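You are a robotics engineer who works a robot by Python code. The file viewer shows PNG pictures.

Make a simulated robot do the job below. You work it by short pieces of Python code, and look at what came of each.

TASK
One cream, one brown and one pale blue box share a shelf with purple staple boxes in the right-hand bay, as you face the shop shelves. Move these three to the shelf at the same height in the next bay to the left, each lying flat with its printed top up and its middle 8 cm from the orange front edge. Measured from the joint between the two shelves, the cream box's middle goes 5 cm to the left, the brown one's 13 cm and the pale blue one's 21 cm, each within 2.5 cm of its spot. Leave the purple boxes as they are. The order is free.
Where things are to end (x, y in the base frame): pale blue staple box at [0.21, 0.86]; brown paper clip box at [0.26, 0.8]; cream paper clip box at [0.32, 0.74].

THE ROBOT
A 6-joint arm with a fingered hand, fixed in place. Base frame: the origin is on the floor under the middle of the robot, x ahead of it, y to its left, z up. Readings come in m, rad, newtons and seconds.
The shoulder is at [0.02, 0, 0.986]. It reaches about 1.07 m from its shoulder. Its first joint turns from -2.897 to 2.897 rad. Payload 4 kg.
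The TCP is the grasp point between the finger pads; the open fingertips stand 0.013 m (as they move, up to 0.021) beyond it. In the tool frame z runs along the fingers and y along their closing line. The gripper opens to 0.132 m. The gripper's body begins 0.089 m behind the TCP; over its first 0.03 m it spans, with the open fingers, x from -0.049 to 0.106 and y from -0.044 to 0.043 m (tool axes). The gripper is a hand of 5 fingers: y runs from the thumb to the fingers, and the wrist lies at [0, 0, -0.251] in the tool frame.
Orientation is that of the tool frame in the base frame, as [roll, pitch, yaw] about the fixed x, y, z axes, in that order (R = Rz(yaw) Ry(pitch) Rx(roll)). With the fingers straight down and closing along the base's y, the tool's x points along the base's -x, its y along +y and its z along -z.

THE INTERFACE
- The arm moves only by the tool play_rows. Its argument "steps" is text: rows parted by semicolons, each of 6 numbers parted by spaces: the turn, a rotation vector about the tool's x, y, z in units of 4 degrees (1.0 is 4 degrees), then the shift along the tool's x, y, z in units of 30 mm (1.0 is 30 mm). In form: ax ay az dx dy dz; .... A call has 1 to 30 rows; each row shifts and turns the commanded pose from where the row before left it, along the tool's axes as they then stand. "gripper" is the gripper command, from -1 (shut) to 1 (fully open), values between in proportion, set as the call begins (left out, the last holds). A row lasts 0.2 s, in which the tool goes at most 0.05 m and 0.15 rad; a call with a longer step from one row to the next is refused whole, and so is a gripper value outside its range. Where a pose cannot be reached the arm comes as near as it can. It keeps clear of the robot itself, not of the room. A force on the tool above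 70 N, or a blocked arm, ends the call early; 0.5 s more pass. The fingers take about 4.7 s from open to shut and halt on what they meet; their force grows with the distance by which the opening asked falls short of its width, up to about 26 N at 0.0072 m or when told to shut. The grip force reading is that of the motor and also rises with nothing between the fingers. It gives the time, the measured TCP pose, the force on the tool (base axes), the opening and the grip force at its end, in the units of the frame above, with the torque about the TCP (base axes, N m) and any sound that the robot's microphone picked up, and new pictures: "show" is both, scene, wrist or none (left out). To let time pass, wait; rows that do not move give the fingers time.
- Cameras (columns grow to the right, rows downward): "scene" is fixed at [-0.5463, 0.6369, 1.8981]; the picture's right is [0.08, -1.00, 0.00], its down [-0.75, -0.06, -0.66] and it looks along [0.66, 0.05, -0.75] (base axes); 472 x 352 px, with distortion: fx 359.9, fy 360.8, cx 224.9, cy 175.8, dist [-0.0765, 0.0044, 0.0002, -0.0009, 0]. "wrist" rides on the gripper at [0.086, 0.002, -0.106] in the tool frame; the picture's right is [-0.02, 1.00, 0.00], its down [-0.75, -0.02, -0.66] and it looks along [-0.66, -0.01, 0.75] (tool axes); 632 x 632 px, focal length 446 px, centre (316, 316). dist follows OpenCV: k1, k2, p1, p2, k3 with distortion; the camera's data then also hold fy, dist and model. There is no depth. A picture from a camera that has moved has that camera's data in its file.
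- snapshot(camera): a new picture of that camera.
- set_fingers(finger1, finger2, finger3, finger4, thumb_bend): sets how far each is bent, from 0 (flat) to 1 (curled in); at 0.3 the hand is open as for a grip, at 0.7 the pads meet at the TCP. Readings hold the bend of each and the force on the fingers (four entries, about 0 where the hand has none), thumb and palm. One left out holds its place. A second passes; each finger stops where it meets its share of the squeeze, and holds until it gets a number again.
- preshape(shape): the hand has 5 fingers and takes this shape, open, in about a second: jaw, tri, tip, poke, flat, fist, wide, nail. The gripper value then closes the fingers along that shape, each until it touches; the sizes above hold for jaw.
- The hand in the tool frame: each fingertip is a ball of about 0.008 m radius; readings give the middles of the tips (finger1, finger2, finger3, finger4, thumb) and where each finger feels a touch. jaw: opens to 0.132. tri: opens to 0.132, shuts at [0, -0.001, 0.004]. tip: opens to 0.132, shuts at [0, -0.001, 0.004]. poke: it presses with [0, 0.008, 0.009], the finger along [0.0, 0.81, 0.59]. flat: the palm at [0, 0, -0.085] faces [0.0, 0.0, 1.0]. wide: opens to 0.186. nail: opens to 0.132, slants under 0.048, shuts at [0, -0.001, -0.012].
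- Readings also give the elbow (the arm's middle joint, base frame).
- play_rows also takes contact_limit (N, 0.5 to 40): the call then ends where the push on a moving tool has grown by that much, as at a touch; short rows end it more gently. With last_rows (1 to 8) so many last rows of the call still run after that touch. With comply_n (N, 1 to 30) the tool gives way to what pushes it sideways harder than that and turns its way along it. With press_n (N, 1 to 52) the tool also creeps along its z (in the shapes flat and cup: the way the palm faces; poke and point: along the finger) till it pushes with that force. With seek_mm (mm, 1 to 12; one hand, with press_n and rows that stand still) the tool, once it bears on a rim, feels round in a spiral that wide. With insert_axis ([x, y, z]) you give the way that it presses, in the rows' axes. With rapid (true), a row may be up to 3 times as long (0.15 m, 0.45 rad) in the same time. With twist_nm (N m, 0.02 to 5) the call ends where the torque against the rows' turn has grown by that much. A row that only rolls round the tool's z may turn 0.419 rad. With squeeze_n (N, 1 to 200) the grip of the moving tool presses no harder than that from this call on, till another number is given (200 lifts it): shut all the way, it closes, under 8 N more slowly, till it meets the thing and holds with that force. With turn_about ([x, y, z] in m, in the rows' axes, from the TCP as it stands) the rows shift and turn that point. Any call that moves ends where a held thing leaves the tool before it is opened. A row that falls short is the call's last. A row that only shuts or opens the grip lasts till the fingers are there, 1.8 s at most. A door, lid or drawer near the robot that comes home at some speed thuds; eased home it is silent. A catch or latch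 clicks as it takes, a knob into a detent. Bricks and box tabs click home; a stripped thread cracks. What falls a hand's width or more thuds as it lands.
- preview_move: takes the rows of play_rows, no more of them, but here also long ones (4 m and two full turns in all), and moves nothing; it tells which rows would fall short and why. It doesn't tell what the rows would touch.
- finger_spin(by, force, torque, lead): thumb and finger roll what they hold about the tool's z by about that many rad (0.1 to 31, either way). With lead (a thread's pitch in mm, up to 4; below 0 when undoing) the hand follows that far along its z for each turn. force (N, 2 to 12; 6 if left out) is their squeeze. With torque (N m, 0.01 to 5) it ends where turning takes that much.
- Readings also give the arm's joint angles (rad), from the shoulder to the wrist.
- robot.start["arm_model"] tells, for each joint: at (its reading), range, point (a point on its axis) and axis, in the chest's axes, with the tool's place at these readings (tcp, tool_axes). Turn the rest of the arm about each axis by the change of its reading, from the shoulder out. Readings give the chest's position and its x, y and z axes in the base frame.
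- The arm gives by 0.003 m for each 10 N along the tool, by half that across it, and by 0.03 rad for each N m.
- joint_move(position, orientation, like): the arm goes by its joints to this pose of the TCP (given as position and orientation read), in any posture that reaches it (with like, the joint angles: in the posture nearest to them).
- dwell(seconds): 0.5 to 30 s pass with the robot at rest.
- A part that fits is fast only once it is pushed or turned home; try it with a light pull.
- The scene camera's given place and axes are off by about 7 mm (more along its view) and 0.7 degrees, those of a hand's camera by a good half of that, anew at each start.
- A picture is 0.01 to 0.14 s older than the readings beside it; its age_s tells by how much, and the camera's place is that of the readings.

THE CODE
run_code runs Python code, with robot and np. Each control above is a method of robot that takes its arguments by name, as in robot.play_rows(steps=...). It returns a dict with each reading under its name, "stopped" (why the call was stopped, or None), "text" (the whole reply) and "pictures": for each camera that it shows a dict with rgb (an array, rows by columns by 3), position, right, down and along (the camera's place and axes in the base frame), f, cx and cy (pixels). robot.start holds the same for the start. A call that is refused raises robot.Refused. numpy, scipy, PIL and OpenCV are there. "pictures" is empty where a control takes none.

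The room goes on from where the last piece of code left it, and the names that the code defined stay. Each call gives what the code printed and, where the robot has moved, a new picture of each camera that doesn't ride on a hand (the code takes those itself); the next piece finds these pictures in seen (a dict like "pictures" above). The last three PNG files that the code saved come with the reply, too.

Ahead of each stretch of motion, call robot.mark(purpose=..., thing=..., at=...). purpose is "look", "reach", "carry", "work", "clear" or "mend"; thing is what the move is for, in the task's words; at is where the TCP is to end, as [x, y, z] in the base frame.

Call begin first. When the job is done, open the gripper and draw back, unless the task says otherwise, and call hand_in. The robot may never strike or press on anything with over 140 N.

Request:
begin()

```text
The code runs in /workdir/runs/start0.
clock: 0.0
position: [0.4013, 0.14, 1.1866]
orientation: [-3.142, 0.0, -3.141]
wrist_force: [-0.3, -0.3, 0.4]
moment: [-0.02, 0.01, 0.0]
finger_gap: 0.1321
finger_force: 0.1
shape: jaw
bend: [0.3, 0.3, 0.3, 0.3, 0.3]
finger forces: [0.0, 0.0, 0.0, 0.0, 0.0, 0.0]
fingertips: [[0.0352, 0.0747, 0.0046], [0.0119, 0.0742, 0.0049], [-0.012, 0.0742, 0.0048], [-0.0356, 0.074, 0.0052], [-0.0004, -0.0755, 0.0039]]
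joint angles: [-0.353, 0.012, 0.0, 1.672, 0.0, 1.457, -1.218]
elbow: [0.0645, 0.0152, 1.4402]
chest position: [-0.0007, 0.0001, 0.9857]
chest axes: [[1.0, 0.0, 0.0], [0.0, 1.0, 0.0], [0.0, 0.0, 1.0]]
at 0 s; pictures: scene
```

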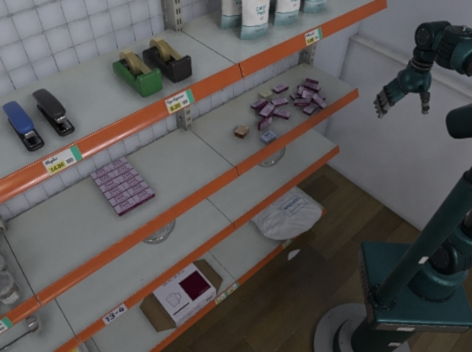

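```python
import numpy as np, cv2
from PIL import Image
print(robot.start.keys())
print(robot.start['arm_model'])
s=robot.snapshot(camera='scene'); w=robot.snapshot(camera='wrist')
print(s['text'])
S=s['pictures']['scene']; W=w['pictures']['wrist']
print({k:v for k,v in S.items() if k!='rgb'})
print({k:v for k,v in W.items() if k!='rgb'})
Image.fromarray(S['rgb']).resize((1416,1056),Image.BICUBIC).save('s.png')
Image.fromarray(S['rgb'][60:170,210:370]).resize((1280,880),Image.BICUBIC).save('s2.png')
Image.fromarray(W['rgb']).save('w.png')
```

```text
dict_keys(['stopped', 'text', 'clock', 'position', 'orientation', 'wrist_force', 'moment', 'finger_gap', 'finger_force', 'shape', 'bend', 'finger forces', 'fingertips', 'joint angles', 'elbow', 'chest position', 'chest axes', 'pictures', 'arm_model'])
{'at': [-0.35203, 0.01274, 0.0, 1.67185, -0.00017, 1.457, -1.21841], 'range': [[-2.86234, 2.86234], [-1.46608, 2.05949], [0.0, 0.0], [0.03491, 2.56563], [-1.46608, 1.46608], [-2.00713, 2.00713], [-3.00197, 3.00197]], 'point': [[0.02, 0.0, -0.1761], [0.02, 0.0, 0.0], [0.0216, 0.0006, 0.1364], [0.0633, 0.0159, 0.4542], [0.3224, 0.1111, 0.4633], [0.4008, 0.1399, 0.4537], [0.4008, 0.1399, 0.3837]], 'axis': [[0.0, 0.0, -1.0], [-0.3448, 0.9387, 0.0], [0.0, 0.0, 0.0], [-0.3448, 0.9387, 0.0], [-0.1065, -0.0391, -0.9935], [-0.3451, 0.9386, 0.0], [0.0, 0.0, -1.0]], 'slides': [False, False, False, False, False, False, False], 'tcp': [0.4008, 0.1399, 0.2024], 'tool_axes': [[-1.0, 0.0, 0.0], [0.0, 1.0, 0.0], [0.0, 0.0, -1.0]]}
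taken
{'position': array([-0.5463,  0.6369,  1.8981]), 'right': array([ 0.0784, -0.9969,  0.    ]), 'down': array([-0.7504, -0.059 , -0.6583]), 'along': array([ 0.6563,  0.0516, -0.7528]), 'f': 359.9, 'cx': 224.9, 'cy': 175.8, 'fy': 360.8, 'dist': array([-0.0765,  0.0044,  0.0002, -0.0009,  0.    ]), 'model': 'radial', 'age_s': 0.11}
{'position': array([0.316 , 0.1416, 1.2941]), 'right': array([2.170e-02, 9.998e-01, 3.000e-04]), 'down': array([ 0.7526, -0.0166,  0.6583]), 'along': array([ 0.6581, -0.0141, -0.7528]), 'f': 446.0, 'cx': 316.0, 'cy': 316.0, 'age_s': 0.038}
at 0 s; pictures: s.png, s2.png, w.png
```

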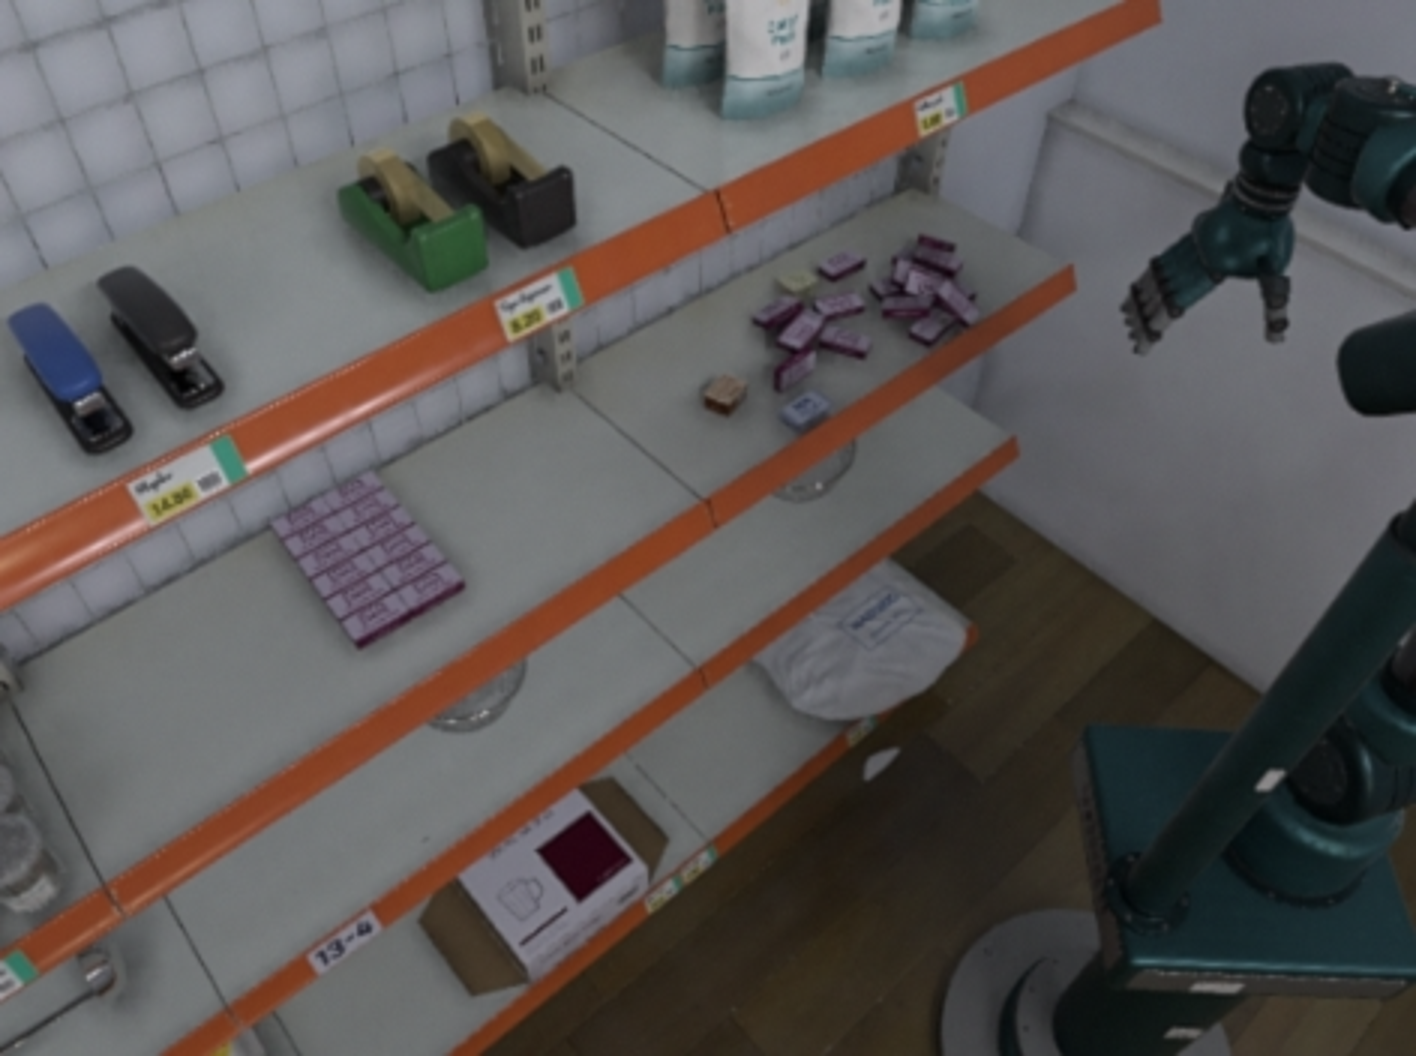

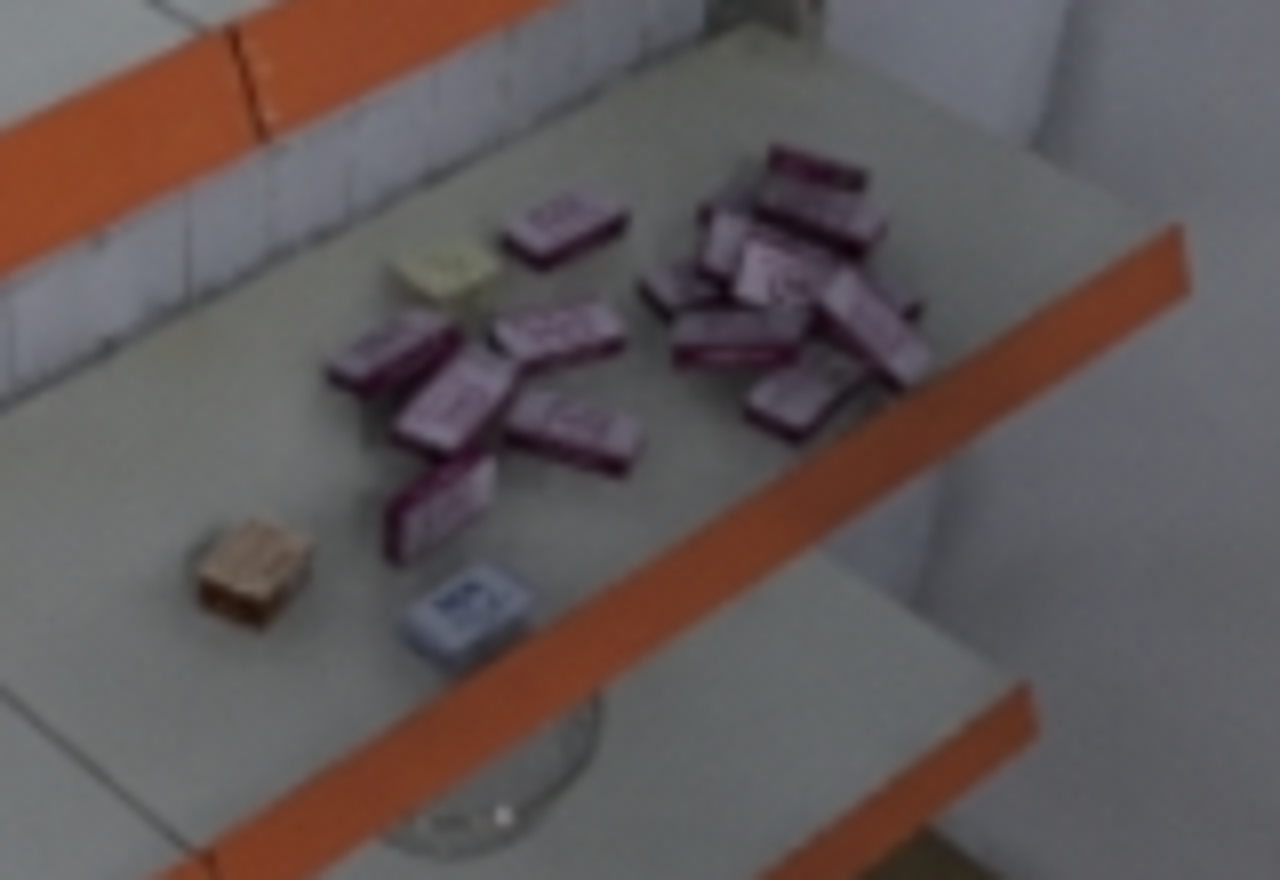

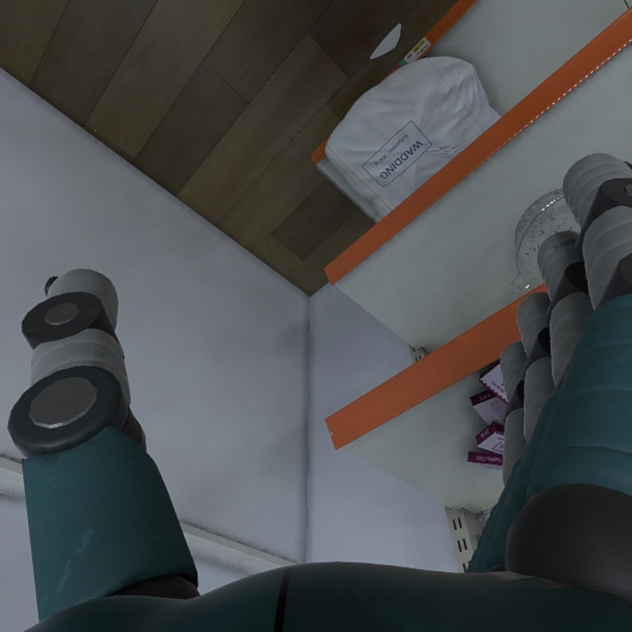

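```python
from scipy.spatial.transform import Rotation as Rot
def ray(C,u,v):
    fy=C.get('fy',C['f'])
    if 'dist' in C and C['dist'] is not None:
        K=np.array([[C['f'],0,C['cx']],[0,fy,C['cy']],[0,0,1]])
        x,y=cv2.undistortPoints(np.array([[[u,v]]],float),K,np.array(C['dist'],float))[0,0]
    else:
        x=(u-C['cx'])/C['f']; y=(v-C['cy'])/fy
    d=x*C['right']+y*C['down']+C['along']
    return np.array(C['position']),d/np.linalg.norm(d)
def proj(C,P):
    P=np.atleast_2d(P)-C['position']
    x=P@C['right']/(P@C['along']); y=P@C['down']/(P@C['along'])
    if 'dist' in C:
        k1,k2,p1,p2,k3=C['dist']; r2=x*x+y*y; g=1+k1*r2+k2*r2*r2
        x,y=x*g+2*p1*x*y+p2*(r2+2*x*x), y*g+p1*(r2+2*y*y)+2*p2*x*y
    return np.c_[x*C['f']+C['cx'],y*C.get('fy',C['f'])+C['cy']]
def onz(C,u,v,z):
    o,d=ray(C,u,v); return o+d*(z-o[2])/d[2]
def tri(*rs):
    A=np.zeros((3,3));b=np.zeros(3)
    for o,d in rs:
        M=np.eye(3)-np.outer(d,d);A+=M;b+=M@o
    p=np.linalg.solve(A,b)
    return p,[round(float(np.linalg.norm(np.cross(p-o,d))),4) for o,d in rs]
def crop(C,x0,y0,x1,y1,k,name,rgb=None):
    im=Image.fromarray((C['rgb'] if rgb is None else rgb)[y0:y1,x0:x1]).resize(((x1-x0)*k,(y1-y0)*k),Image.BICUBIC); im.save(name)
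s3=lambda u,v:((u+.5)/3-.5,(v+.5)/3-.5)
s8=lambda u,v:((u+.5)/8-.5+210,(v+.5)/8-.5+60)
np.set_printoptions(precision=4,suppress=True,linewidth=150)
for a,b in [(s8(1183,224),(336,449)),(s8(1192,290),(326,420)),(s8(1027,682),(331,285)),(s8(1038,732),(324,268))]:
    print(tri(ray(S,*a),ray(W,*b)))
# average several scene frames
fr=[robot.snapshot(camera='scene')['pictures']['scene']['rgb'].astype(float) for i in range(12)]
Sav=np.mean(fr,0); print(np.std(fr,0).mean())
S0=dict(S); S0['rgb']=Sav.astype(np.uint8); W0=W
crop(S0,225,75,305,155,14,'s2.png',np.clip(Sav*1.7,0,255).astype(np.uint8))
```

```text
(array([0.819 , 0.1563, 0.9766]), [0.0006, 0.0006])
(array([0.8067, 0.1442, 0.9414]), [0.0001, 0.0001])
(array([0.8314, 0.1588, 0.6144]), [0.0008, 0.0008])
(array([0.8127, 0.1468, 0.5868]), [0.0007, 0.0007])
0.716400183180234
at 0 s; pictures: s2.png
```

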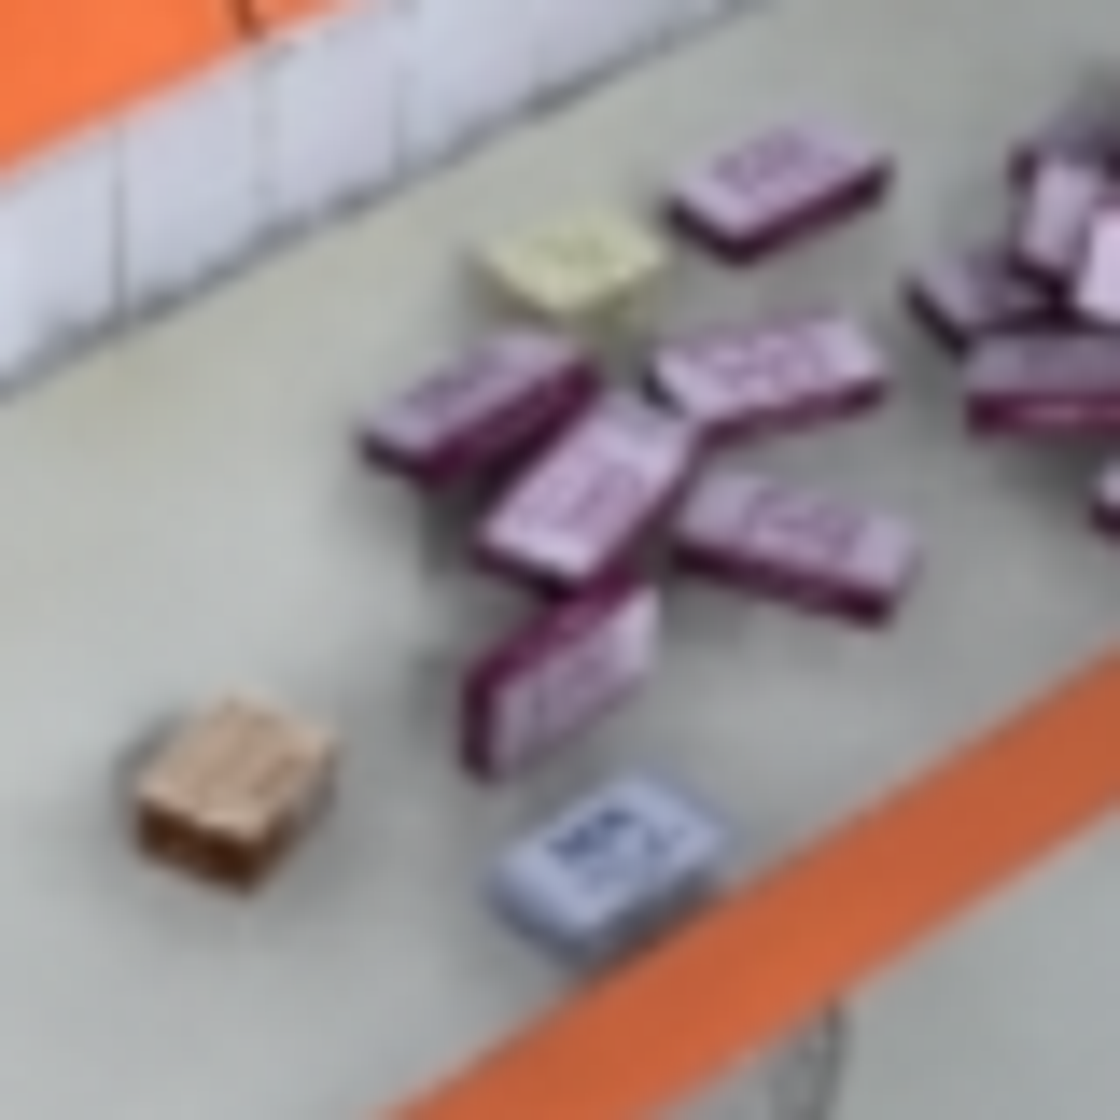

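```python
zs=0.975
s14=lambda u,v:((u+.5)/14-.5+225,(v+.5)/14-.5+75)
pts={'FR':s8(1183,224),'Fjoint':s8(207,853),'FL':s3(110,888),'Bjoint':s3(575,392),'BR':s8(760,25),'BL':s3(15,700)}
P={k:onz(S,*v,zs) for k,v in pts.items()}
for k in P: print(k,P[k])
e=P['FL']-P['FR']; e/=np.linalg.norm(e); print(e,np.degrees(np.arctan2(e[1],e[0])))
n=np.array([e[1],-e[0],0]); J=P['Fjoint']
def sh(p): return np.array([(p-J)@e,(p-J)@n,p[2]])
for k in P: print(k,sh(P[k]))
for t in [(0.21,.86),(.26,.8),(.32,.74)]: print(sh(np.array([*t,zs])))
for z in [1.3,1.32,1.34,1.36,1.38]:
    print(z,sh(onz(S,*s8(230,27),z)),sh(onz(S,*s8(266,140),z-0.035)),sh(onz(S,*s3(545,93),z)))
box={'brown':[(135,795),(235,690),(338,740),(245,840)],'blue':[(492,865),(645,770),(730,835),(575,925)],'cream':[(472,260),(590,205),(672,255),(560,312)]}
for k,v in box.items():
    q=np.array([onz(S,*s14(*a),zs+0.022) for a in v]); print(k,q.mean(0),sh(q.mean(0)),[np.linalg.norm(q[i]-q[i-1]).round(3) for i in range(4)]); print(np.array([sh(a) for a in q]))
```

```text
FR [0.8203 0.1558 0.975 ]
Fjoint [0.3057 0.667  0.975 ]
FL [-0.2092  1.1741  0.975 ]
Bjoint [0.4788 0.8466 0.975 ]
BR [1.0015 0.377  0.975 ]
BL [-0.0268  1.3566  0.975 ]
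[-0.711   0.7032  0.    ] 135.31358352925795
FR [-0.7253 -0.0015  0.975 ]
Fjoint [0.    0.    0.975]
FL [ 0.7226 -0.0015  0.975 ]
Bjoint [0.0032 0.2495 0.975 ]
BR [-0.6987  0.2832  0.975 ]
BL [0.7213 0.2565 0.975 ]
[0.2037 0.0699 0.975 ]
[0.126  0.0624 0.975 ]
[0.0411 0.062  0.975 ]
1.3 [-0.0889  0.096   1.3   ] [-0.0843  0.0688  1.265 ] [-0.0802  0.3806  1.3   ]
1.32 [-0.0664  0.0721  1.32  ] [-0.0631  0.0471  1.285 ] [-0.0579  0.3472  1.32  ]
1.34 [-0.0439  0.0481  1.34  ] [-0.042   0.0253  1.305 ] [-0.0357  0.3137  1.34  ]
1.36 [-0.0214  0.0242  1.36  ] [-0.0209  0.0035  1.325 ] [-0.0135  0.2802  1.36  ]
1.38 [0.0011 0.0002 1.38  ] [ 0.0002 -0.0183  1.345 ] [0.0087 0.2467 1.38  ]
brown [0.4753 0.6544 0.997 ] [-0.1295  0.1103  0.997 ] [np.float64(0.034), np.float64(0.051), np.float64(0.034), np.float64(0.048)]
[[-0.1006  0.1197  0.997 ]
 [-0.1497  0.1337  0.997 ]
 [-0.1569  0.1004  0.997 ]
 [-0.1108  0.0875  0.997 ]]
blue [0.4507 0.5547 0.997 ] [-0.1821  0.0221  0.997 ] [np.float64(0.03), np.float64(0.058), np.float64(0.033), np.float64(0.056)]
[[-0.1536  0.038   0.997 ]
 [-0.2112  0.0379  0.997 ]
 [-0.2098  0.0051  0.997 ]
 [-0.1539  0.0075  0.997 ]]
cream [0.7113 0.565  0.997 ] [-0.3601  0.2127  0.997 ] [np.float64(0.035), np.float64(0.047), np.float64(0.034), np.float64(0.046)]
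[[-0.3361  0.2317  0.997 ]
 [-0.3829  0.2284  0.997 ]
 [-0.3836  0.1945  0.997 ]
 [-0.3379  0.1964  0.997 ]]
at 0 s; pictures: none, as the robot has not moved
```

```python
from scipy.optimize import least_squares
AM=robot.start['arm_model']; chest=np.array([0,0,0.9857])
q0=np.array(AM['at']); PT=np.array(AM['point']); AX=np.array(AM['axis']); RG=np.array(AM['range'])
def fk(q,full=False):
    R=np.eye(3); t=np.zeros(3); pts=[]
    for i in range(7):
        pts.append(R@PT[i]+t+chest)
        if i==2: continue
        Ri=Rot.from_rotvec(AX[i]/np.linalg.norm(AX[i])*(q[i]-q0[i])).as_matrix()
        t=t+R@(PT[i]-Ri@PT[i]); R=R@Ri
    p=R@np.array(AM['tcp'])+t+chest; Rt=R@np.array(AM['tool_axes']).T
    return (p,Rt,np.array(pts)) if full else (p,Rt)
idx=[0,1,3,4,5,6]
def ik(p,R,qi):
    def f(x):
        q=np.zeros(7);q[idx]=x;pp,RR=fk(q)
        return np.r_[pp-p,0.3*Rot.from_matrix(RR@R.T).as_rotvec()]
    r=least_squares(f,np.clip(np.array(qi)[idx],RG[idx,0]+1e-3,RG[idx,1]-1e-3),bounds=(RG[idx,0],RG[idx,1]))
    q=np.zeros(7);q[idx]=r.x
    return q,np.linalg.norm(r.fun)
def ori(az,tilt,roll=0):
    a=np.radians(az);t=np.radians(tilt)
    h=np.array([np.cos(a),np.sin(a),0]);u=np.array([0,0,1.])
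    z=h*np.sin(t)-u*np.cos(t); x=h*np.cos(t)+u*np.sin(t)
    R=np.c_[x,np.cross(z,x),z]
    return Rot.from_rotvec(h*np.radians(roll)).as_matrix()@R
def wd(a,b,z): return np.array([*(J+a*e+b*n)[:2],z])
qi=np.array([-0.9,0.8,0,0.8,0,1.0,1.57])
for name,p,az in [('blue',(0.4507,0.5547),45),('blueT',(.21,.86),45),('blueT',(.21,.86),60),('blueT',(.21,.86),77),('brown',(0.4753,.6544),61),('brownT',(.26,.8),45),('brownT',(.26,.8),73),('cream',(.7113,.565),42),('creamT',(.32,.74),45)]:
    for t in [15,20,25,30,35]:
        R=ori(az,t); pp=np.array([*p,0.987])-R[:,2]*0.011
        q,er=ik(pp,R,qi); print(name,az,t,q.round(2),round(er,4))
crop(S0,360,10,472,150,8,'h.png',np.clip(Sav*1.7,0,255).astype(np.uint8))
```

```text
blue 45 15 [-0.93  0.6   0.    1.36  0.06  0.92  1.66] 0.0
blue 45 20 [-0.94  0.55  0.    1.46  0.07  0.78  1.66] 0.0
blue 45 25 [-0.95  0.52  0.    1.55  0.08  0.64  1.67] 0.0
blue 45 30 [-0.95  0.49  0.    1.64  0.1   0.49  1.67] 0.0
blue 45 35 [-0.96  0.46  0.    1.72  0.11  0.35  1.68] 0.0
blueT 45 15 [-1.43  1.11  0.    0.38  0.45  1.31  1.74] 0.0465
blueT 45 20 [-1.46  1.1   0.    0.4   0.58  1.22  1.65] 0.0353
blueT 45 25 [-1.49  1.1   0.    0.41  0.67  1.14  1.59] 0.0235
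blueT 45 30 [-1.52  1.11  0.    0.41  0.74  1.07  1.54] 0.0115
blueT 45 35 [-1.54  1.09  0.    0.48  0.75  0.96  1.57] 0.0
blueT 60 15 [-1.4   1.14  0.    0.3   0.28  1.37  1.63] 0.0347
blueT 60 20 [-1.42  1.12  0.    0.33  0.4   1.29  1.53] 0.02
blueT 60 25 [-1.45  1.12  0.    0.35  0.48  1.22  1.48] 0.005
blueT 60 30 [-1.44  0.99  0.    0.66  0.35  0.97  1.63] 0.0
blueT 60 35 [-1.45  0.91  0.    0.86  0.32  0.77  1.68] 0.0
blueT 77 15 [-1.35  1.18  0.    0.2   0.01  1.44  1.57] 0.0274
blueT 77 20 [-1.36  1.18  0.    0.2   0.02  1.39  1.56] 0.0099
blueT 77 25 [-1.36  1.04  0.    0.52  0.01  1.15  1.57] 0.0
blueT 77 30 [-1.36  0.94  0.    0.77  0.01  0.91  1.57] 0.0
blueT 77 35 [-1.36  0.87  0.    0.94  0.01  0.72  1.57] 0.0
brown 61 15 [-0.94  0.86  0.    0.86 -0.08  1.16  1.53] 0.0
brown 61 20 [-0.94  0.79  0.    1.02 -0.08  0.99  1.52] 0.0
brown 61 25 [-0.94  0.73  0.    1.15 -0.08  0.82  1.51] 0.0
brown 61 30 [-0.93  0.69  0.    1.26 -0.08  0.67  1.51] 0.0
brown 61 35 [-0.93  0.66  0.    1.37 -0.09  0.51  1.5 ] 0.0
brownT 45 15 [-1.37  1.05  0.    0.47  0.56  1.33  1.59] 0.0159
brownT 45 20 [-1.4   1.05  0.    0.48  0.67  1.25  1.51] 0.0036
brownT 45 25 [-1.41  0.93  0.    0.75  0.5   1.04  1.7 ] 0.0
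brownT 45 30 [-1.42  0.87  0.    0.92  0.47  0.86  1.77] 0.0
brownT 45 35 [-1.43  0.82  0.    1.05  0.47  0.71  1.81] 0.0
brownT 73 15 [-1.28  1.04  0.    0.48  0.01  1.36  1.57] 0.0
brownT 73 20 [-1.28  0.92  0.    0.75  0.01  1.12  1.57] 0.0
brownT 73 25 [-1.28  0.84  0.    0.93  0.    0.93  1.57] 0.0
brownT 73 30 [-1.28  0.79  0.    1.08  0.    0.76  1.57] 0.0
brownT 73 35 [-1.28  0.74  0.    1.2   0.    0.59  1.57] 0.0
cream 42 15 [-0.68  1.18  0.    0.2  -0.04  1.42  1.56] 0.0364
cream 42 20 [-0.67  1.18  0.    0.21 -0.07  1.36  1.59] 0.019
cream 42 25 [-0.67  1.18  0.    0.21 -0.11  1.31  1.61] 0.0017
cream 42 30 [-0.67  0.99  0.    0.65 -0.06  0.97  1.56] 0.0
cream 42 35 [-0.67  0.91  0.    0.85 -0.05  0.76  1.55] 0.0
creamT 45 15 [-1.26  0.9   0.    0.77  0.35  1.21  1.71] 0.0
creamT 45 20 [-1.27  0.83  0.    0.94  0.32  1.04  1.75] 0.0
creamT 45 25 [-1.29  0.77  0.    1.07  0.32  0.88  1.78] 0.0
creamT 45 30 [-1.3   0.73  0.    1.19  0.34  0.73  1.8 ] 0.0
creamT 45 35 [-1.32  0.7   0.    1.29  0.36  0.58  1.82] 0.0
at 0 s; pictures: h.png
```

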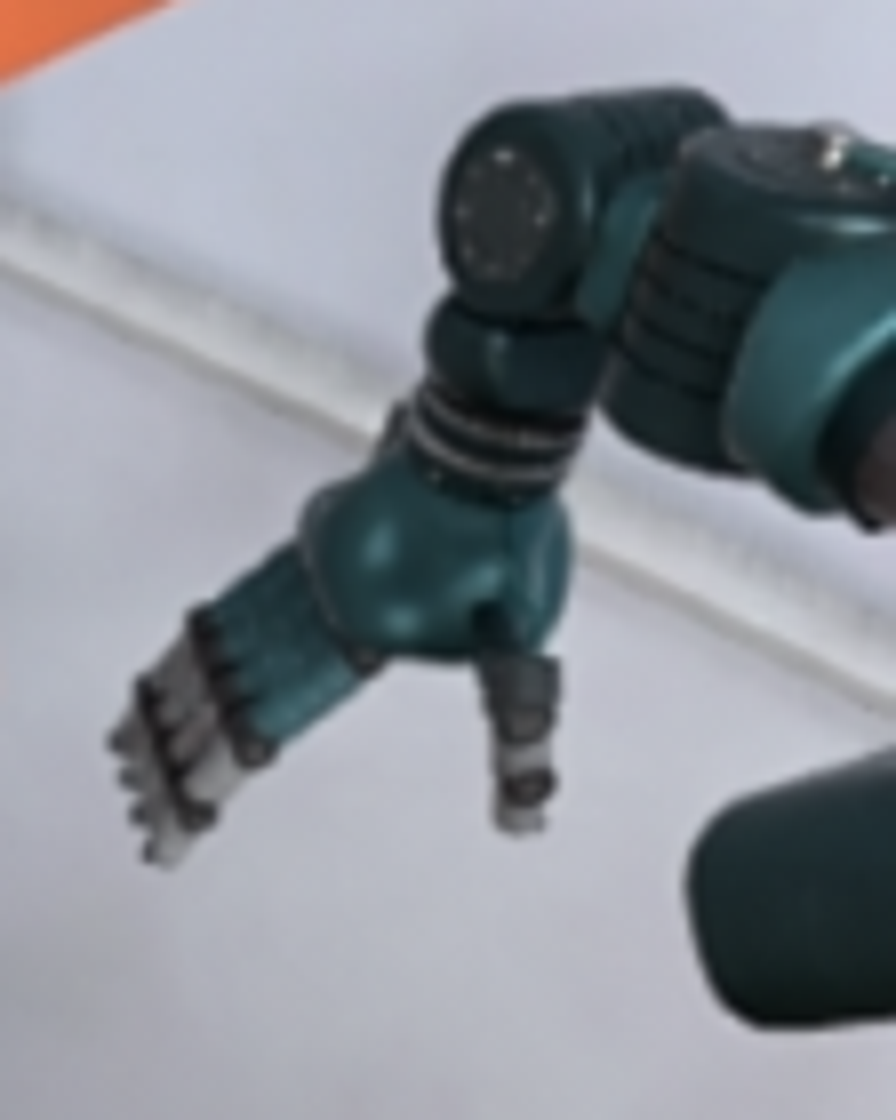

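```python
robot.mark(purpose='reach',thing='pale blue staple box',at=[0.451,0.555,0.99])
r=robot.preshape(shape='tip'); print(r['text'])
W=robot.snapshot(camera='wrist')['pictures']['wrist']; Image.fromarray(W['rgb']).save('w.png')
Sn=robot.snapshot(camera='scene')['pictures']['scene']
crop(Sn,350,10,472,150,7,'h.png',np.clip(Sn['rgb']*1.7,0,255).astype(np.uint8))
```

```text
clock: 0.9
position: [0.4013, 0.14, 1.1866]
orientation: [-3.142, 0.0, -3.141]
wrist_force: [0.1, -0.4, -0.4]
moment: [0.02, 0.01, -0.04]
finger_gap: 0.1322
finger_force: 0.0
shape: tip
bend: [0.04, 0.3, 0.3, 0.04, 0.27]
finger forces: [0.0, 0.0, 0.1, 0.1, 0.0, 0.0]
fingertips: [[0.0349, 0.1001, -0.01], [0.0119, 0.0742, 0.0049], [-0.012, 0.0742, 0.0048], [-0.0348, 0.0997, -0.0099], [-0.0004, -0.0755, 0.0039]]
joint angles: [-0.353, 0.012, 0.0, 1.672, 0.0, 1.457, -1.218]
elbow: [0.0645, 0.0152, 1.4402]
chest position: [-0.0007, 0.0001, 0.9857]
chest axes: [[1.0, 0.0, 0.0], [0.0, 1.0, 0.0], [0.0, 0.0, 1.0]]
at 1 s; pictures: scene, w.png, h.png
```

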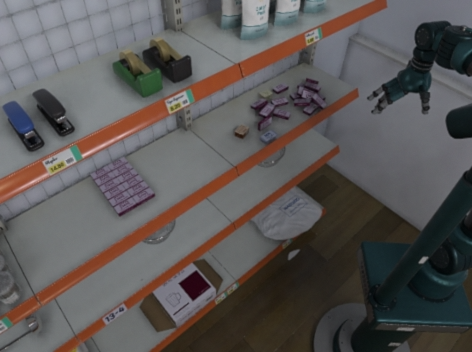

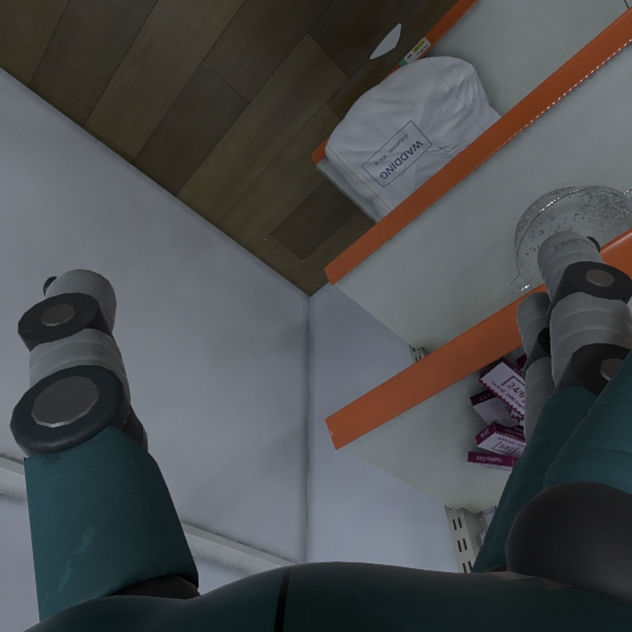

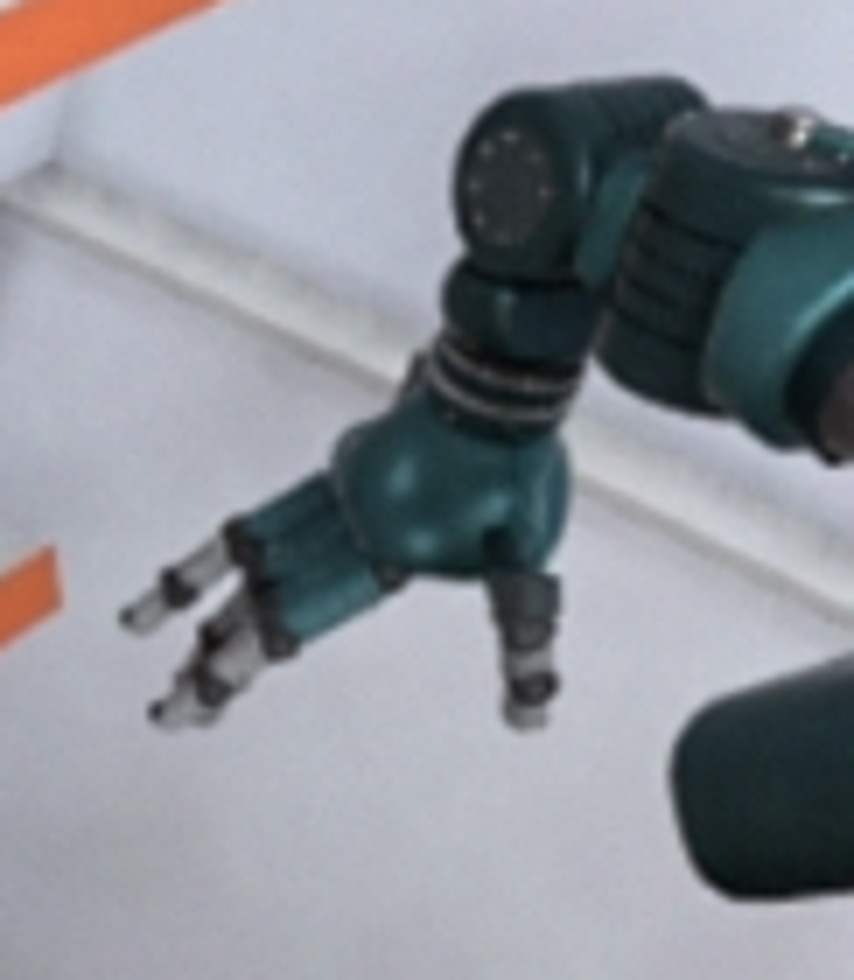

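```python
from scipy.spatial.transform import Slerp
from scipy.interpolate import CubicSpline, PchipInterpolator
last=r
def pose(r=None):
    r=r or last
    return np.array(r['position']),Rot.from_euler('xyz',r['orientation']).as_matrix()
def torows(ps,Rs):
    rows=[]
    for i in range(1,len(ps)):
        a=Rot.from_matrix(Rs[i-1].T@Rs[i]).as_rotvec(); d=Rs[i-1].T@(ps[i]-ps[i-1])
        rows.append(np.r_[np.degrees(a)/4,d/0.03])
    return rows
def fmt(rows): return '; '.join(' '.join('%.4f'%x for x in w) for w in rows)
def path(ctrl,R1,vmax=0.04,wmax=0.135,rw=(0,1),start=None,nmin=2):
    # Bezier from the present pose through control points, eased
    p0,R0=start or pose()
    C=np.array([p0]+list(ctrl)); m=len(C)-1
    from math import comb
    u=np.linspace(0,1,400)
    B=sum(comb(m,k)*((1-u)**(m-k)*u**k)[:,None]*C[k] for k in range(m+1))
    rv=Rot.from_matrix(R0.T@R1).as_rotvec()
    fr=np.clip((u-rw[0])/(rw[1]-rw[0]),0,1)
    c=np.r_[0,np.cumsum(np.maximum(np.linalg.norm(np.diff(B,axis=0),axis=1)/vmax,np.diff(fr)*np.linalg.norm(rv)/wmax)+1e-9)]
    for N in range(nmin,60):
        wv=np.array([min(1,(i+.6)/2.5,(N-i-.4)/2.5) for i in range(N)])
        if wv.sum()>=c[-1]: break
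    s=np.r_[0,np.cumsum(wv)]/wv.sum()*c[-1]
    ps=np.c_[[np.interp(s,c,B[:,k]) for k in range(3)]].T
    Rs=[R0@Rot.from_rotvec(rv*f).as_matrix() for f in np.interp(s,c,fr)]
    return ps,Rs
def check(ps,Rs):
    q=np.array(last['joint angles'])
    for p,R in zip(ps,Rs):
        q,er=ik(p,R,q); _,_,pt=fk(q,True)
        print(sh(p).round(3),'wr',sh(pt[5]).round(3),'j5',sh(pt[4]).round(3),'el',sh(pt[3]).round(2),q.round(2),round(er,4))
def brief(r):
    p,R=pose(r)
    print('t',r['clock'],'stop',r['stopped'],'p',p,'sh',sh(p),'F',r['wrist_force'],'M',r['moment'],'gap',r['finger_gap'],'grip',r['finger_force'])
    print(' bend',r['bend'],'ff',r['finger forces'],'q',r['joint angles']); print(' tips',r['fingertips'])
    print(' tips sh',np.array([sh(p+R@np.array(t)) for t in r['fingertips']]).round(4).tolist())
def go(ps,Rs,extra=0,**k):
    global last
    last=robot.play_rows(steps=fmt(torows(ps,Rs)+[np.zeros(6)]*extra),**k); brief(last); return last
def gv(g): return 2*g/0.132-1
def snap(cam='wrist',N=4):
    cs=[robot.snapshot(camera=cam)['pictures'][cam] for i in range(N)]
    C=dict(cs[-1]); C['rgb']=np.mean([c['rgb'] for c in cs],0).round().astype(np.uint8); return C
ps,Rs=path([wd(-0.24,-0.2,1.17),wd(-0.185,-0.035,1.095)],ori(46,42))
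check(ps,Rs); print(len(ps))
print(robot.preview_move(steps=fmt(torows(ps,Rs)))['text'])
```

```text
[-0.439 -0.307  1.187] wr [-0.439 -0.307  1.438] j5 [-0.403 -0.383  1.448] el [-0.29 -0.63  1.44] [-0.35  0.01  0.    1.67 -0.    1.45 -1.22] 0.0
[-0.433 -0.305  1.186] wr [-0.436 -0.306  1.437] j5 [-0.408 -0.384  1.447] el [-0.29 -0.63  1.44] [-0.34  0.02  0.    1.67 -0.11  1.45 -1.1 ] 0.0
[-0.419 -0.297  1.185] wr [-0.43  -0.302  1.436] j5 [-0.42  -0.385  1.446] el [-0.29 -0.63  1.44] [-0.3   0.03  0.    1.67 -0.36  1.44 -0.8 ] 0.0
[-0.398 -0.284  1.182] wr [-0.42  -0.296  1.433] j5 [-0.431 -0.379  1.442] el [-0.3  -0.62  1.44] [-0.28  0.05  0.    1.65 -0.64  1.41 -0.42] 0.0
[-0.378 -0.271  1.18 ] wr [-0.409 -0.291  1.428] j5 [-0.432 -0.372  1.437] el [-0.3  -0.61  1.44] [-0.29  0.06  0.    1.65 -0.77  1.36 -0.17] 0.0
[-0.359 -0.258  1.177] wr [-0.399 -0.287  1.423] j5 [-0.426 -0.366  1.432] el [-0.3  -0.61  1.44] [-0.31  0.07  0.    1.66 -0.81  1.3   0.02] 0.0
[-0.34  -0.244  1.173] wr [-0.388 -0.284  1.417] j5 [-0.417 -0.362  1.427] el [-0.3  -0.61  1.44] [-0.34  0.07  0.    1.68 -0.8   1.23  0.16] 0.0
[-0.323 -0.23   1.169] wr [-0.377 -0.281  1.409] j5 [-0.406 -0.359  1.422] el [-0.29 -0.61  1.44] [-0.37  0.07  0.    1.71 -0.77  1.16  0.28] 0.0
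[-0.306 -0.216  1.165] wr [-0.364 -0.278  1.401] j5 [-0.393 -0.356  1.416] el [-0.29 -0.61  1.44] [-0.41  0.06  0.    1.73 -0.72  1.09  0.39] 0.0
[-0.291 -0.201  1.16 ] wr [-0.351 -0.275  1.393] j5 [-0.379 -0.353  1.409] el [-0.29 -0.61  1.44] [-0.45  0.06  0.    1.76 -0.66  1.01  0.49] 0.0
[-0.276 -0.186  1.155] wr [-0.338 -0.272  1.383] j5 [-0.363 -0.35   1.402] el [-0.28 -0.61  1.44] [-0.5   0.06  0.    1.79 -0.59  0.93  0.6 ] 0.0
[-0.262 -0.17   1.15 ] wr [-0.323 -0.269  1.373] j5 [-0.347 -0.346  1.395] el [-0.28 -0.61  1.44] [-0.55  0.06  0.    1.82 -0.52  0.85  0.7 ] 0.0
[-0.249 -0.154  1.144] wr [-0.308 -0.265  1.362] j5 [-0.33  -0.342  1.387] el [-0.28 -0.61  1.44] [-0.6   0.06  0.    1.84 -0.45  0.77  0.81] 0.0
[-0.237 -0.138  1.138] wr [-0.292 -0.26   1.351] j5 [-0.312 -0.337  1.379] el [-0.28 -0.6   1.44] [-0.66  0.07  0.    1.86 -0.37  0.69  0.92] 0.0
[-0.226 -0.121  1.132] wr [-0.275 -0.254  1.34 ] j5 [-0.293 -0.33   1.37 ] el [-0.27 -0.6   1.44] [-0.71  0.08  0.    1.87 -0.29  0.61  1.04] 0.0
[-0.216 -0.104  1.125] wr [-0.257 -0.247  1.328] j5 [-0.273 -0.322  1.361] el [-0.27 -0.59  1.43] [-0.77  0.1   0.    1.88 -0.21  0.54  1.16] 0.0
[-0.207 -0.087  1.118] wr [-0.24  -0.238  1.316] j5 [-0.253 -0.313  1.352] el [-0.26 -0.58  1.43] [-0.83  0.13  0.    1.88 -0.12  0.47  1.28] 0.0
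[-0.198 -0.069  1.11 ] wr [-0.221 -0.227  1.304] j5 [-0.231 -0.302  1.342] el [-0.26 -0.56  1.43] [-0.88  0.16  0.    1.87 -0.04  0.42  1.41] 0.0
[-0.191 -0.051  1.102] wr [-0.203 -0.215  1.292] j5 [-0.21  -0.289  1.332] el [-0.25 -0.55  1.42] [-0.94  0.2   0.    1.86  0.05  0.37  1.54] 0.0
[-0.187 -0.039  1.097] wr [-0.191 -0.207  1.285] j5 [-0.196 -0.28   1.325] el [-0.24 -0.54  1.42] [-0.97  0.23  0.    1.84  0.1   0.35  1.63] 0.0
[-0.185 -0.035  1.095] wr [-0.187 -0.203  1.282] j5 [-0.19  -0.277  1.322] el [-0.24 -0.53  1.42] [-0.98  0.24  0.    1.84  0.12  0.34  1.66] 0.0
21
every row is in reach
fingertips at the last pose, as now bent (base frame): [[0.498, 0.456, 1.127], [0.474, 0.469, 1.1], [0.462, 0.457, 1.084], [0.462, 0.419, 1.08], [0.359, 0.566, 1.094]]
at 1 s; pictures: scene
```

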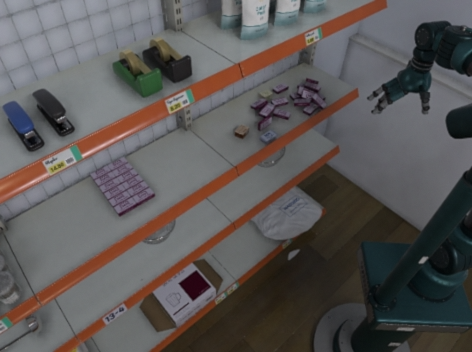

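```python
def jpath(p1,R1,N):
    p0,R0=pose(); qa,_=ik(p0,R0,last['joint angles']); qb,er=ik(p1,R1,qi); assert er<1e-3
    wv=np.array([min(1,(i+.6)/2.5,(N-i-.4)/2.5) for i in range(N)]); s=np.r_[0,np.cumsum(wv)]/wv.sum()
    o=[fk(qa+(qb-qa)*t) for t in s]
    return np.array([a for a,b in o]),[b for a,b in o]
ps,Rs=jpath(wd(-0.185,-0.035,1.095),ori(46,42),21)
rows=np.array(torows(ps,Rs)); print(np.linalg.norm(rows[:,:3],axis=1).max()*np.radians(4),np.linalg.norm(rows[:,3:],axis=1).max()*.03)
print(np.array([sh(p) for p in ps]).round(3)[::3])
go(ps,Rs,gripper=gv(0.08))
W1=snap(); Image.fromarray(W1['rgb']).resize((1264,1264),Image.BICUBIC).save('w.png'); r1=last
S1=snap('scene'); crop(S1,200,0,472,200,5,'s.png')
```

```text
0.1349723884372847 0.021536658717459536
[[-0.439 -0.307  1.187]
 [-0.427 -0.272  1.172]
 [-0.402 -0.217  1.152]
 [-0.368 -0.166  1.134]
 [-0.326 -0.12   1.12 ]
 [-0.278 -0.081  1.108]
 [-0.222 -0.05   1.099]
 [-0.185 -0.035  1.095]]
t 5.8 stop None p [0.413  0.5106 1.0968] sh [-0.1863 -0.0357  1.0968] F [-0.4, -0.4, 0.5] M [0.03, 0.0, 0.0] gap 0.0788 grip 0.1
 bend [0.02, 0.46, 0.46, 0.02, 0.46] ff [0.0, 0.0, 0.0, 0.0, 0.0, 0.0] q [-0.976, 0.234, 0.0, 1.836, 0.124, 0.342, 1.66]
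 tips [[0.0356, 0.1019, -0.0118], [0.0121, 0.0472, 0.0052], [-0.0124, 0.0468, 0.0053], [-0.0356, 0.1018, -0.0114], [0.0004, -0.0502, 0.0038]]
 tips sh [[-0.288, -0.0162, 1.1295], [-0.2334, -0.0228, 1.1011], [-0.2332, -0.0409, 1.0846], [-0.2884, -0.0688, 1.0815], [-0.1361, -0.0334, 1.0942]]
at 6 s; pictures: scene, w.png, s.png
```

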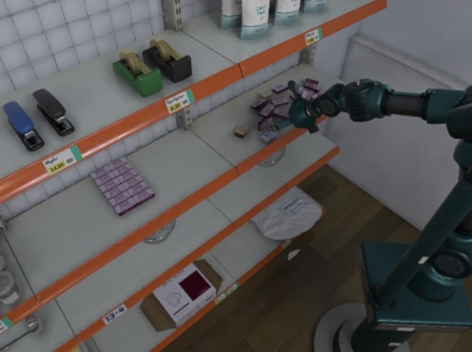

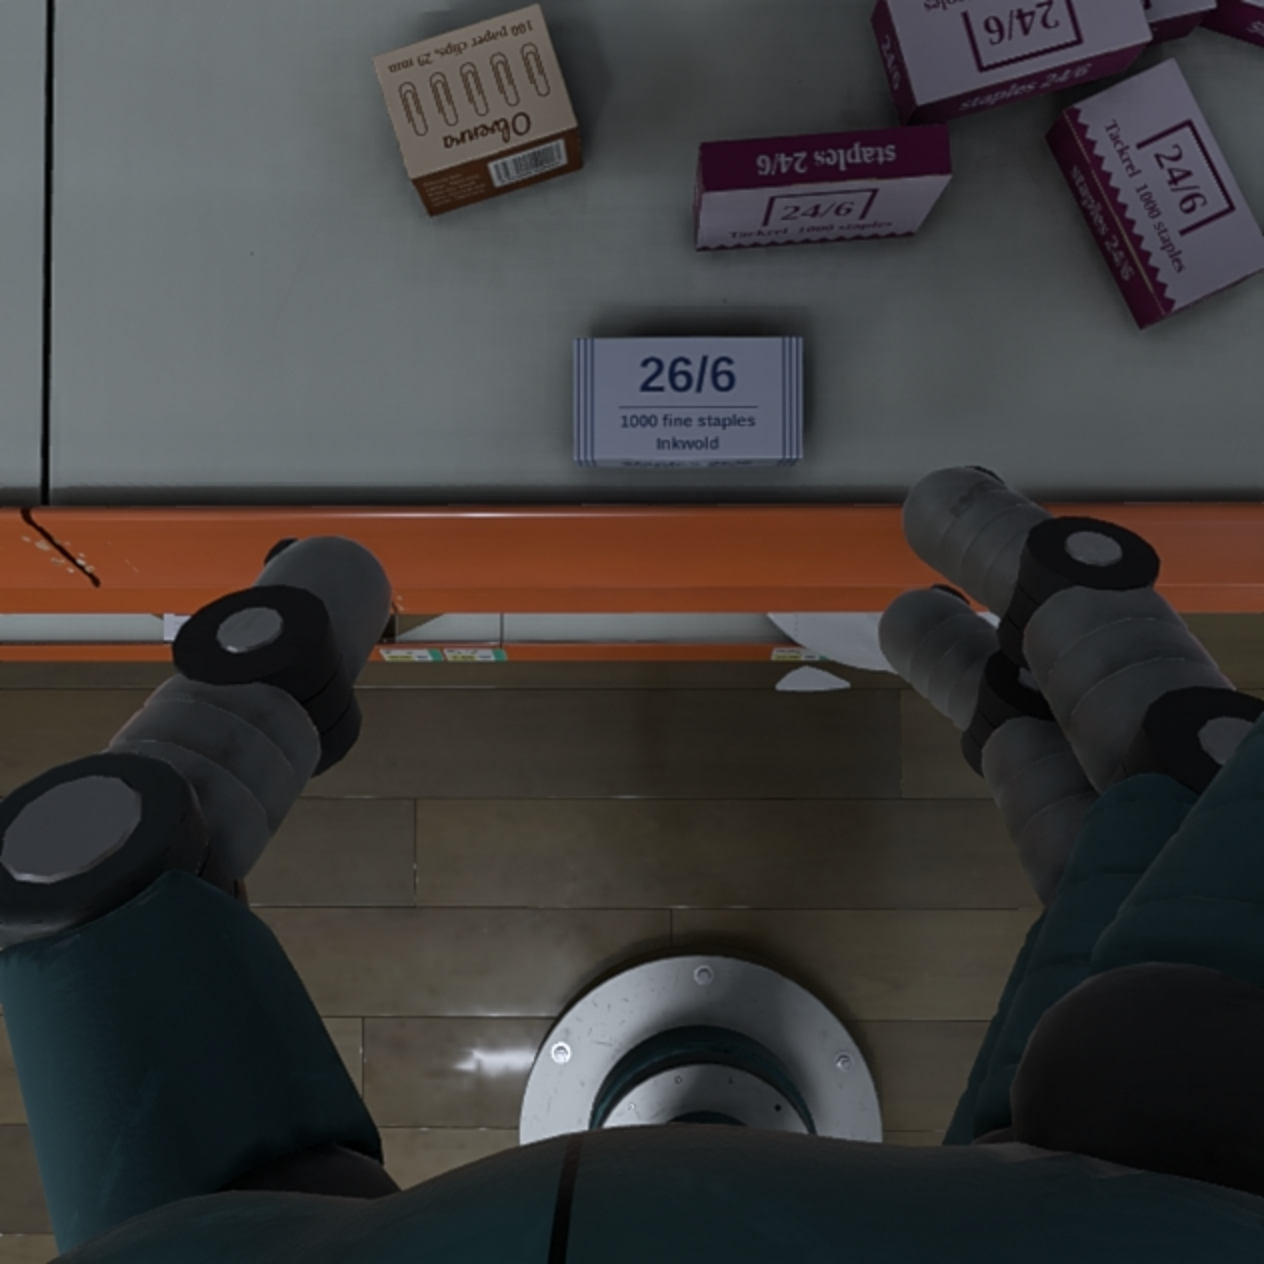

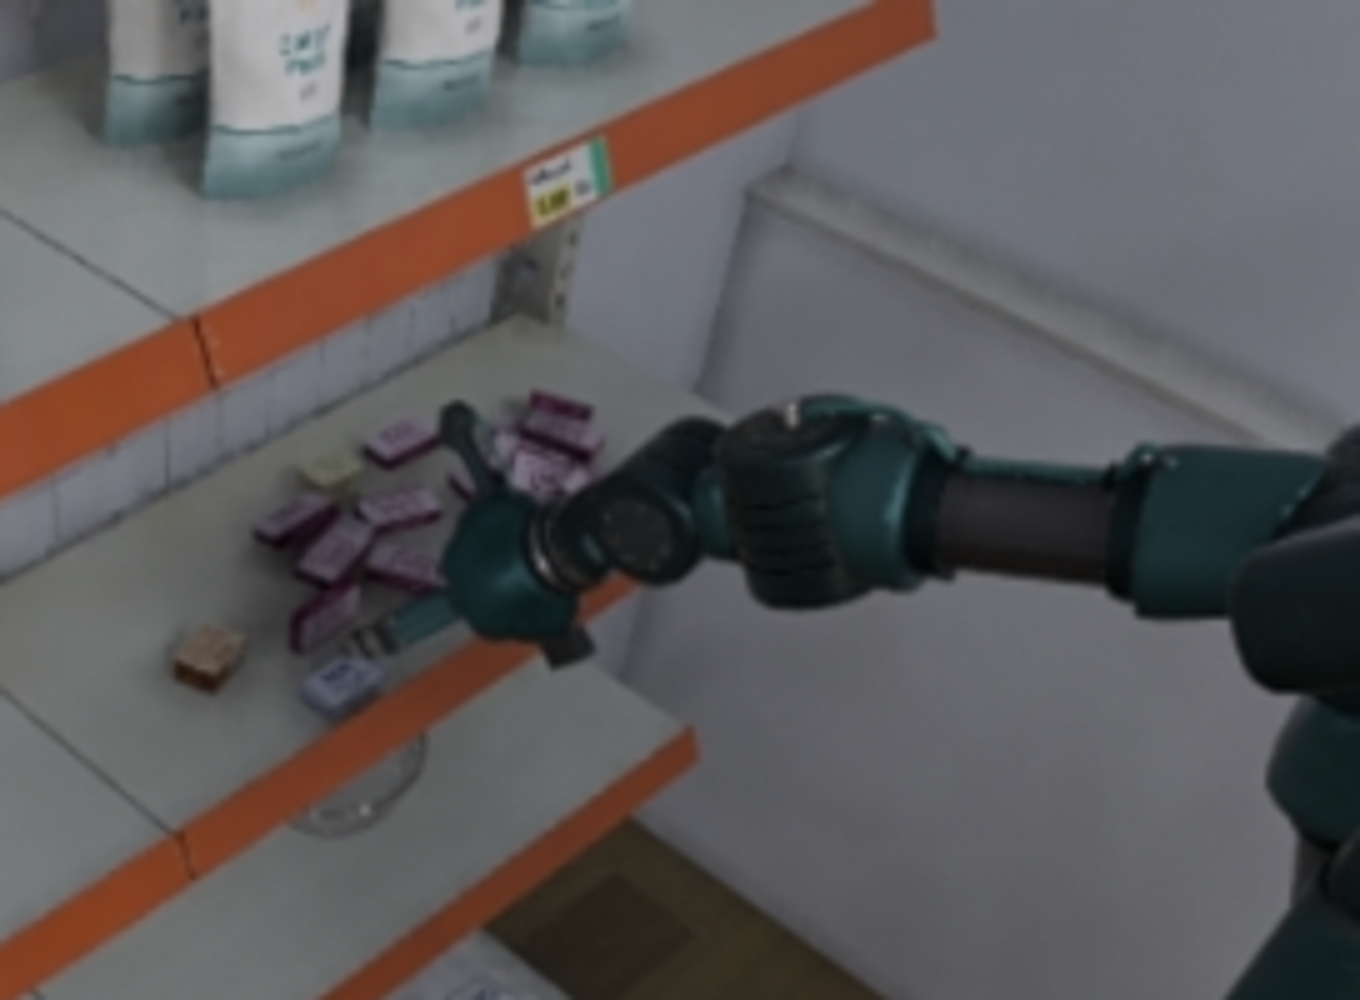

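```python
w2=lambda u,v:((u+.5)/2-.5,(v+.5)/2-.5)
print(W1['position'],sh(W1['position']))
pairs={'brTL':((374,57),s14(135,795)),'brTR':((539,4),s14(235,690)),'brFR':((578,125),s14(338,740)),'brFL':((412,180),s14(245,840)),'brFLb':((431,216),s14(245,892)),
'blBL':((573,338),s14(492,865)),'blBR':((803,337),s14(645,770)),'blFR':((803,459),s14(730,835)),'blFL':((573,460),s14(575,925)),
'puFLb':((696,251),s14(490,780)),'puFRt':((951,174),s14(655,590)),'railT':((25,508),s8(207,853)),'railB':((99,586),s3(716,527))}
for k,(a,b) in pairs.items():
    p,er=tri(ray(W1,*w2(*a)),ray(S0,*b)); print(k,sh(p),er)
crop(W1,270,150,420,260,8,'a.png',np.clip(W1['rgb']*1.8,0,255).astype(np.uint8))
crop(W1,170,0,310,120,8,'b.png',np.clip(W1['rgb']*1.8,0,255).astype(np.uint8))
crop(W1,0,220,100,320,8,'c.png',np.clip(W1['rgb']*1.8,0,255).astype(np.uint8))
```

```text
[0.4087 0.5038 1.2323] [-0.188  -0.0436  1.2323]
brTL [-0.1108  0.1281  0.9824] [0.0028, 0.0028]
brTR [-0.1585  0.1406  0.9849] [0.0025, 0.0025]
brFR [-0.1688  0.1087  0.9816] [0.0033, 0.0033]
brFL [-0.1211  0.0937  0.9827] [0.0041, 0.0041]
brFLb [-0.1218  0.0929  0.9638] [0.0045, 0.0045]
blBL [-0.1669  0.0468  0.9811] [0.0025, 0.0025]
blBR [-0.2323  0.0502  0.9743] [0.0042, 0.0042]
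blFR [-0.2305  0.0147  0.9765] [0.0053, 0.0053]
blFL [-0.166   0.0127  0.9836] [0.0041, 0.0041]
puFLb [-0.2022  0.0798  0.9669] [0.0046, 0.0046]
puFRt [-0.2692  0.0861  0.9951] [0.0036, 0.0036]
railT [-0.0028  0.0005  0.9708] [0.002, 0.002]
railB [-0.0031 -0.0185  0.9372] [0.0042, 0.0042]
at 6 s; pictures: a.png, b.png, c.png
```

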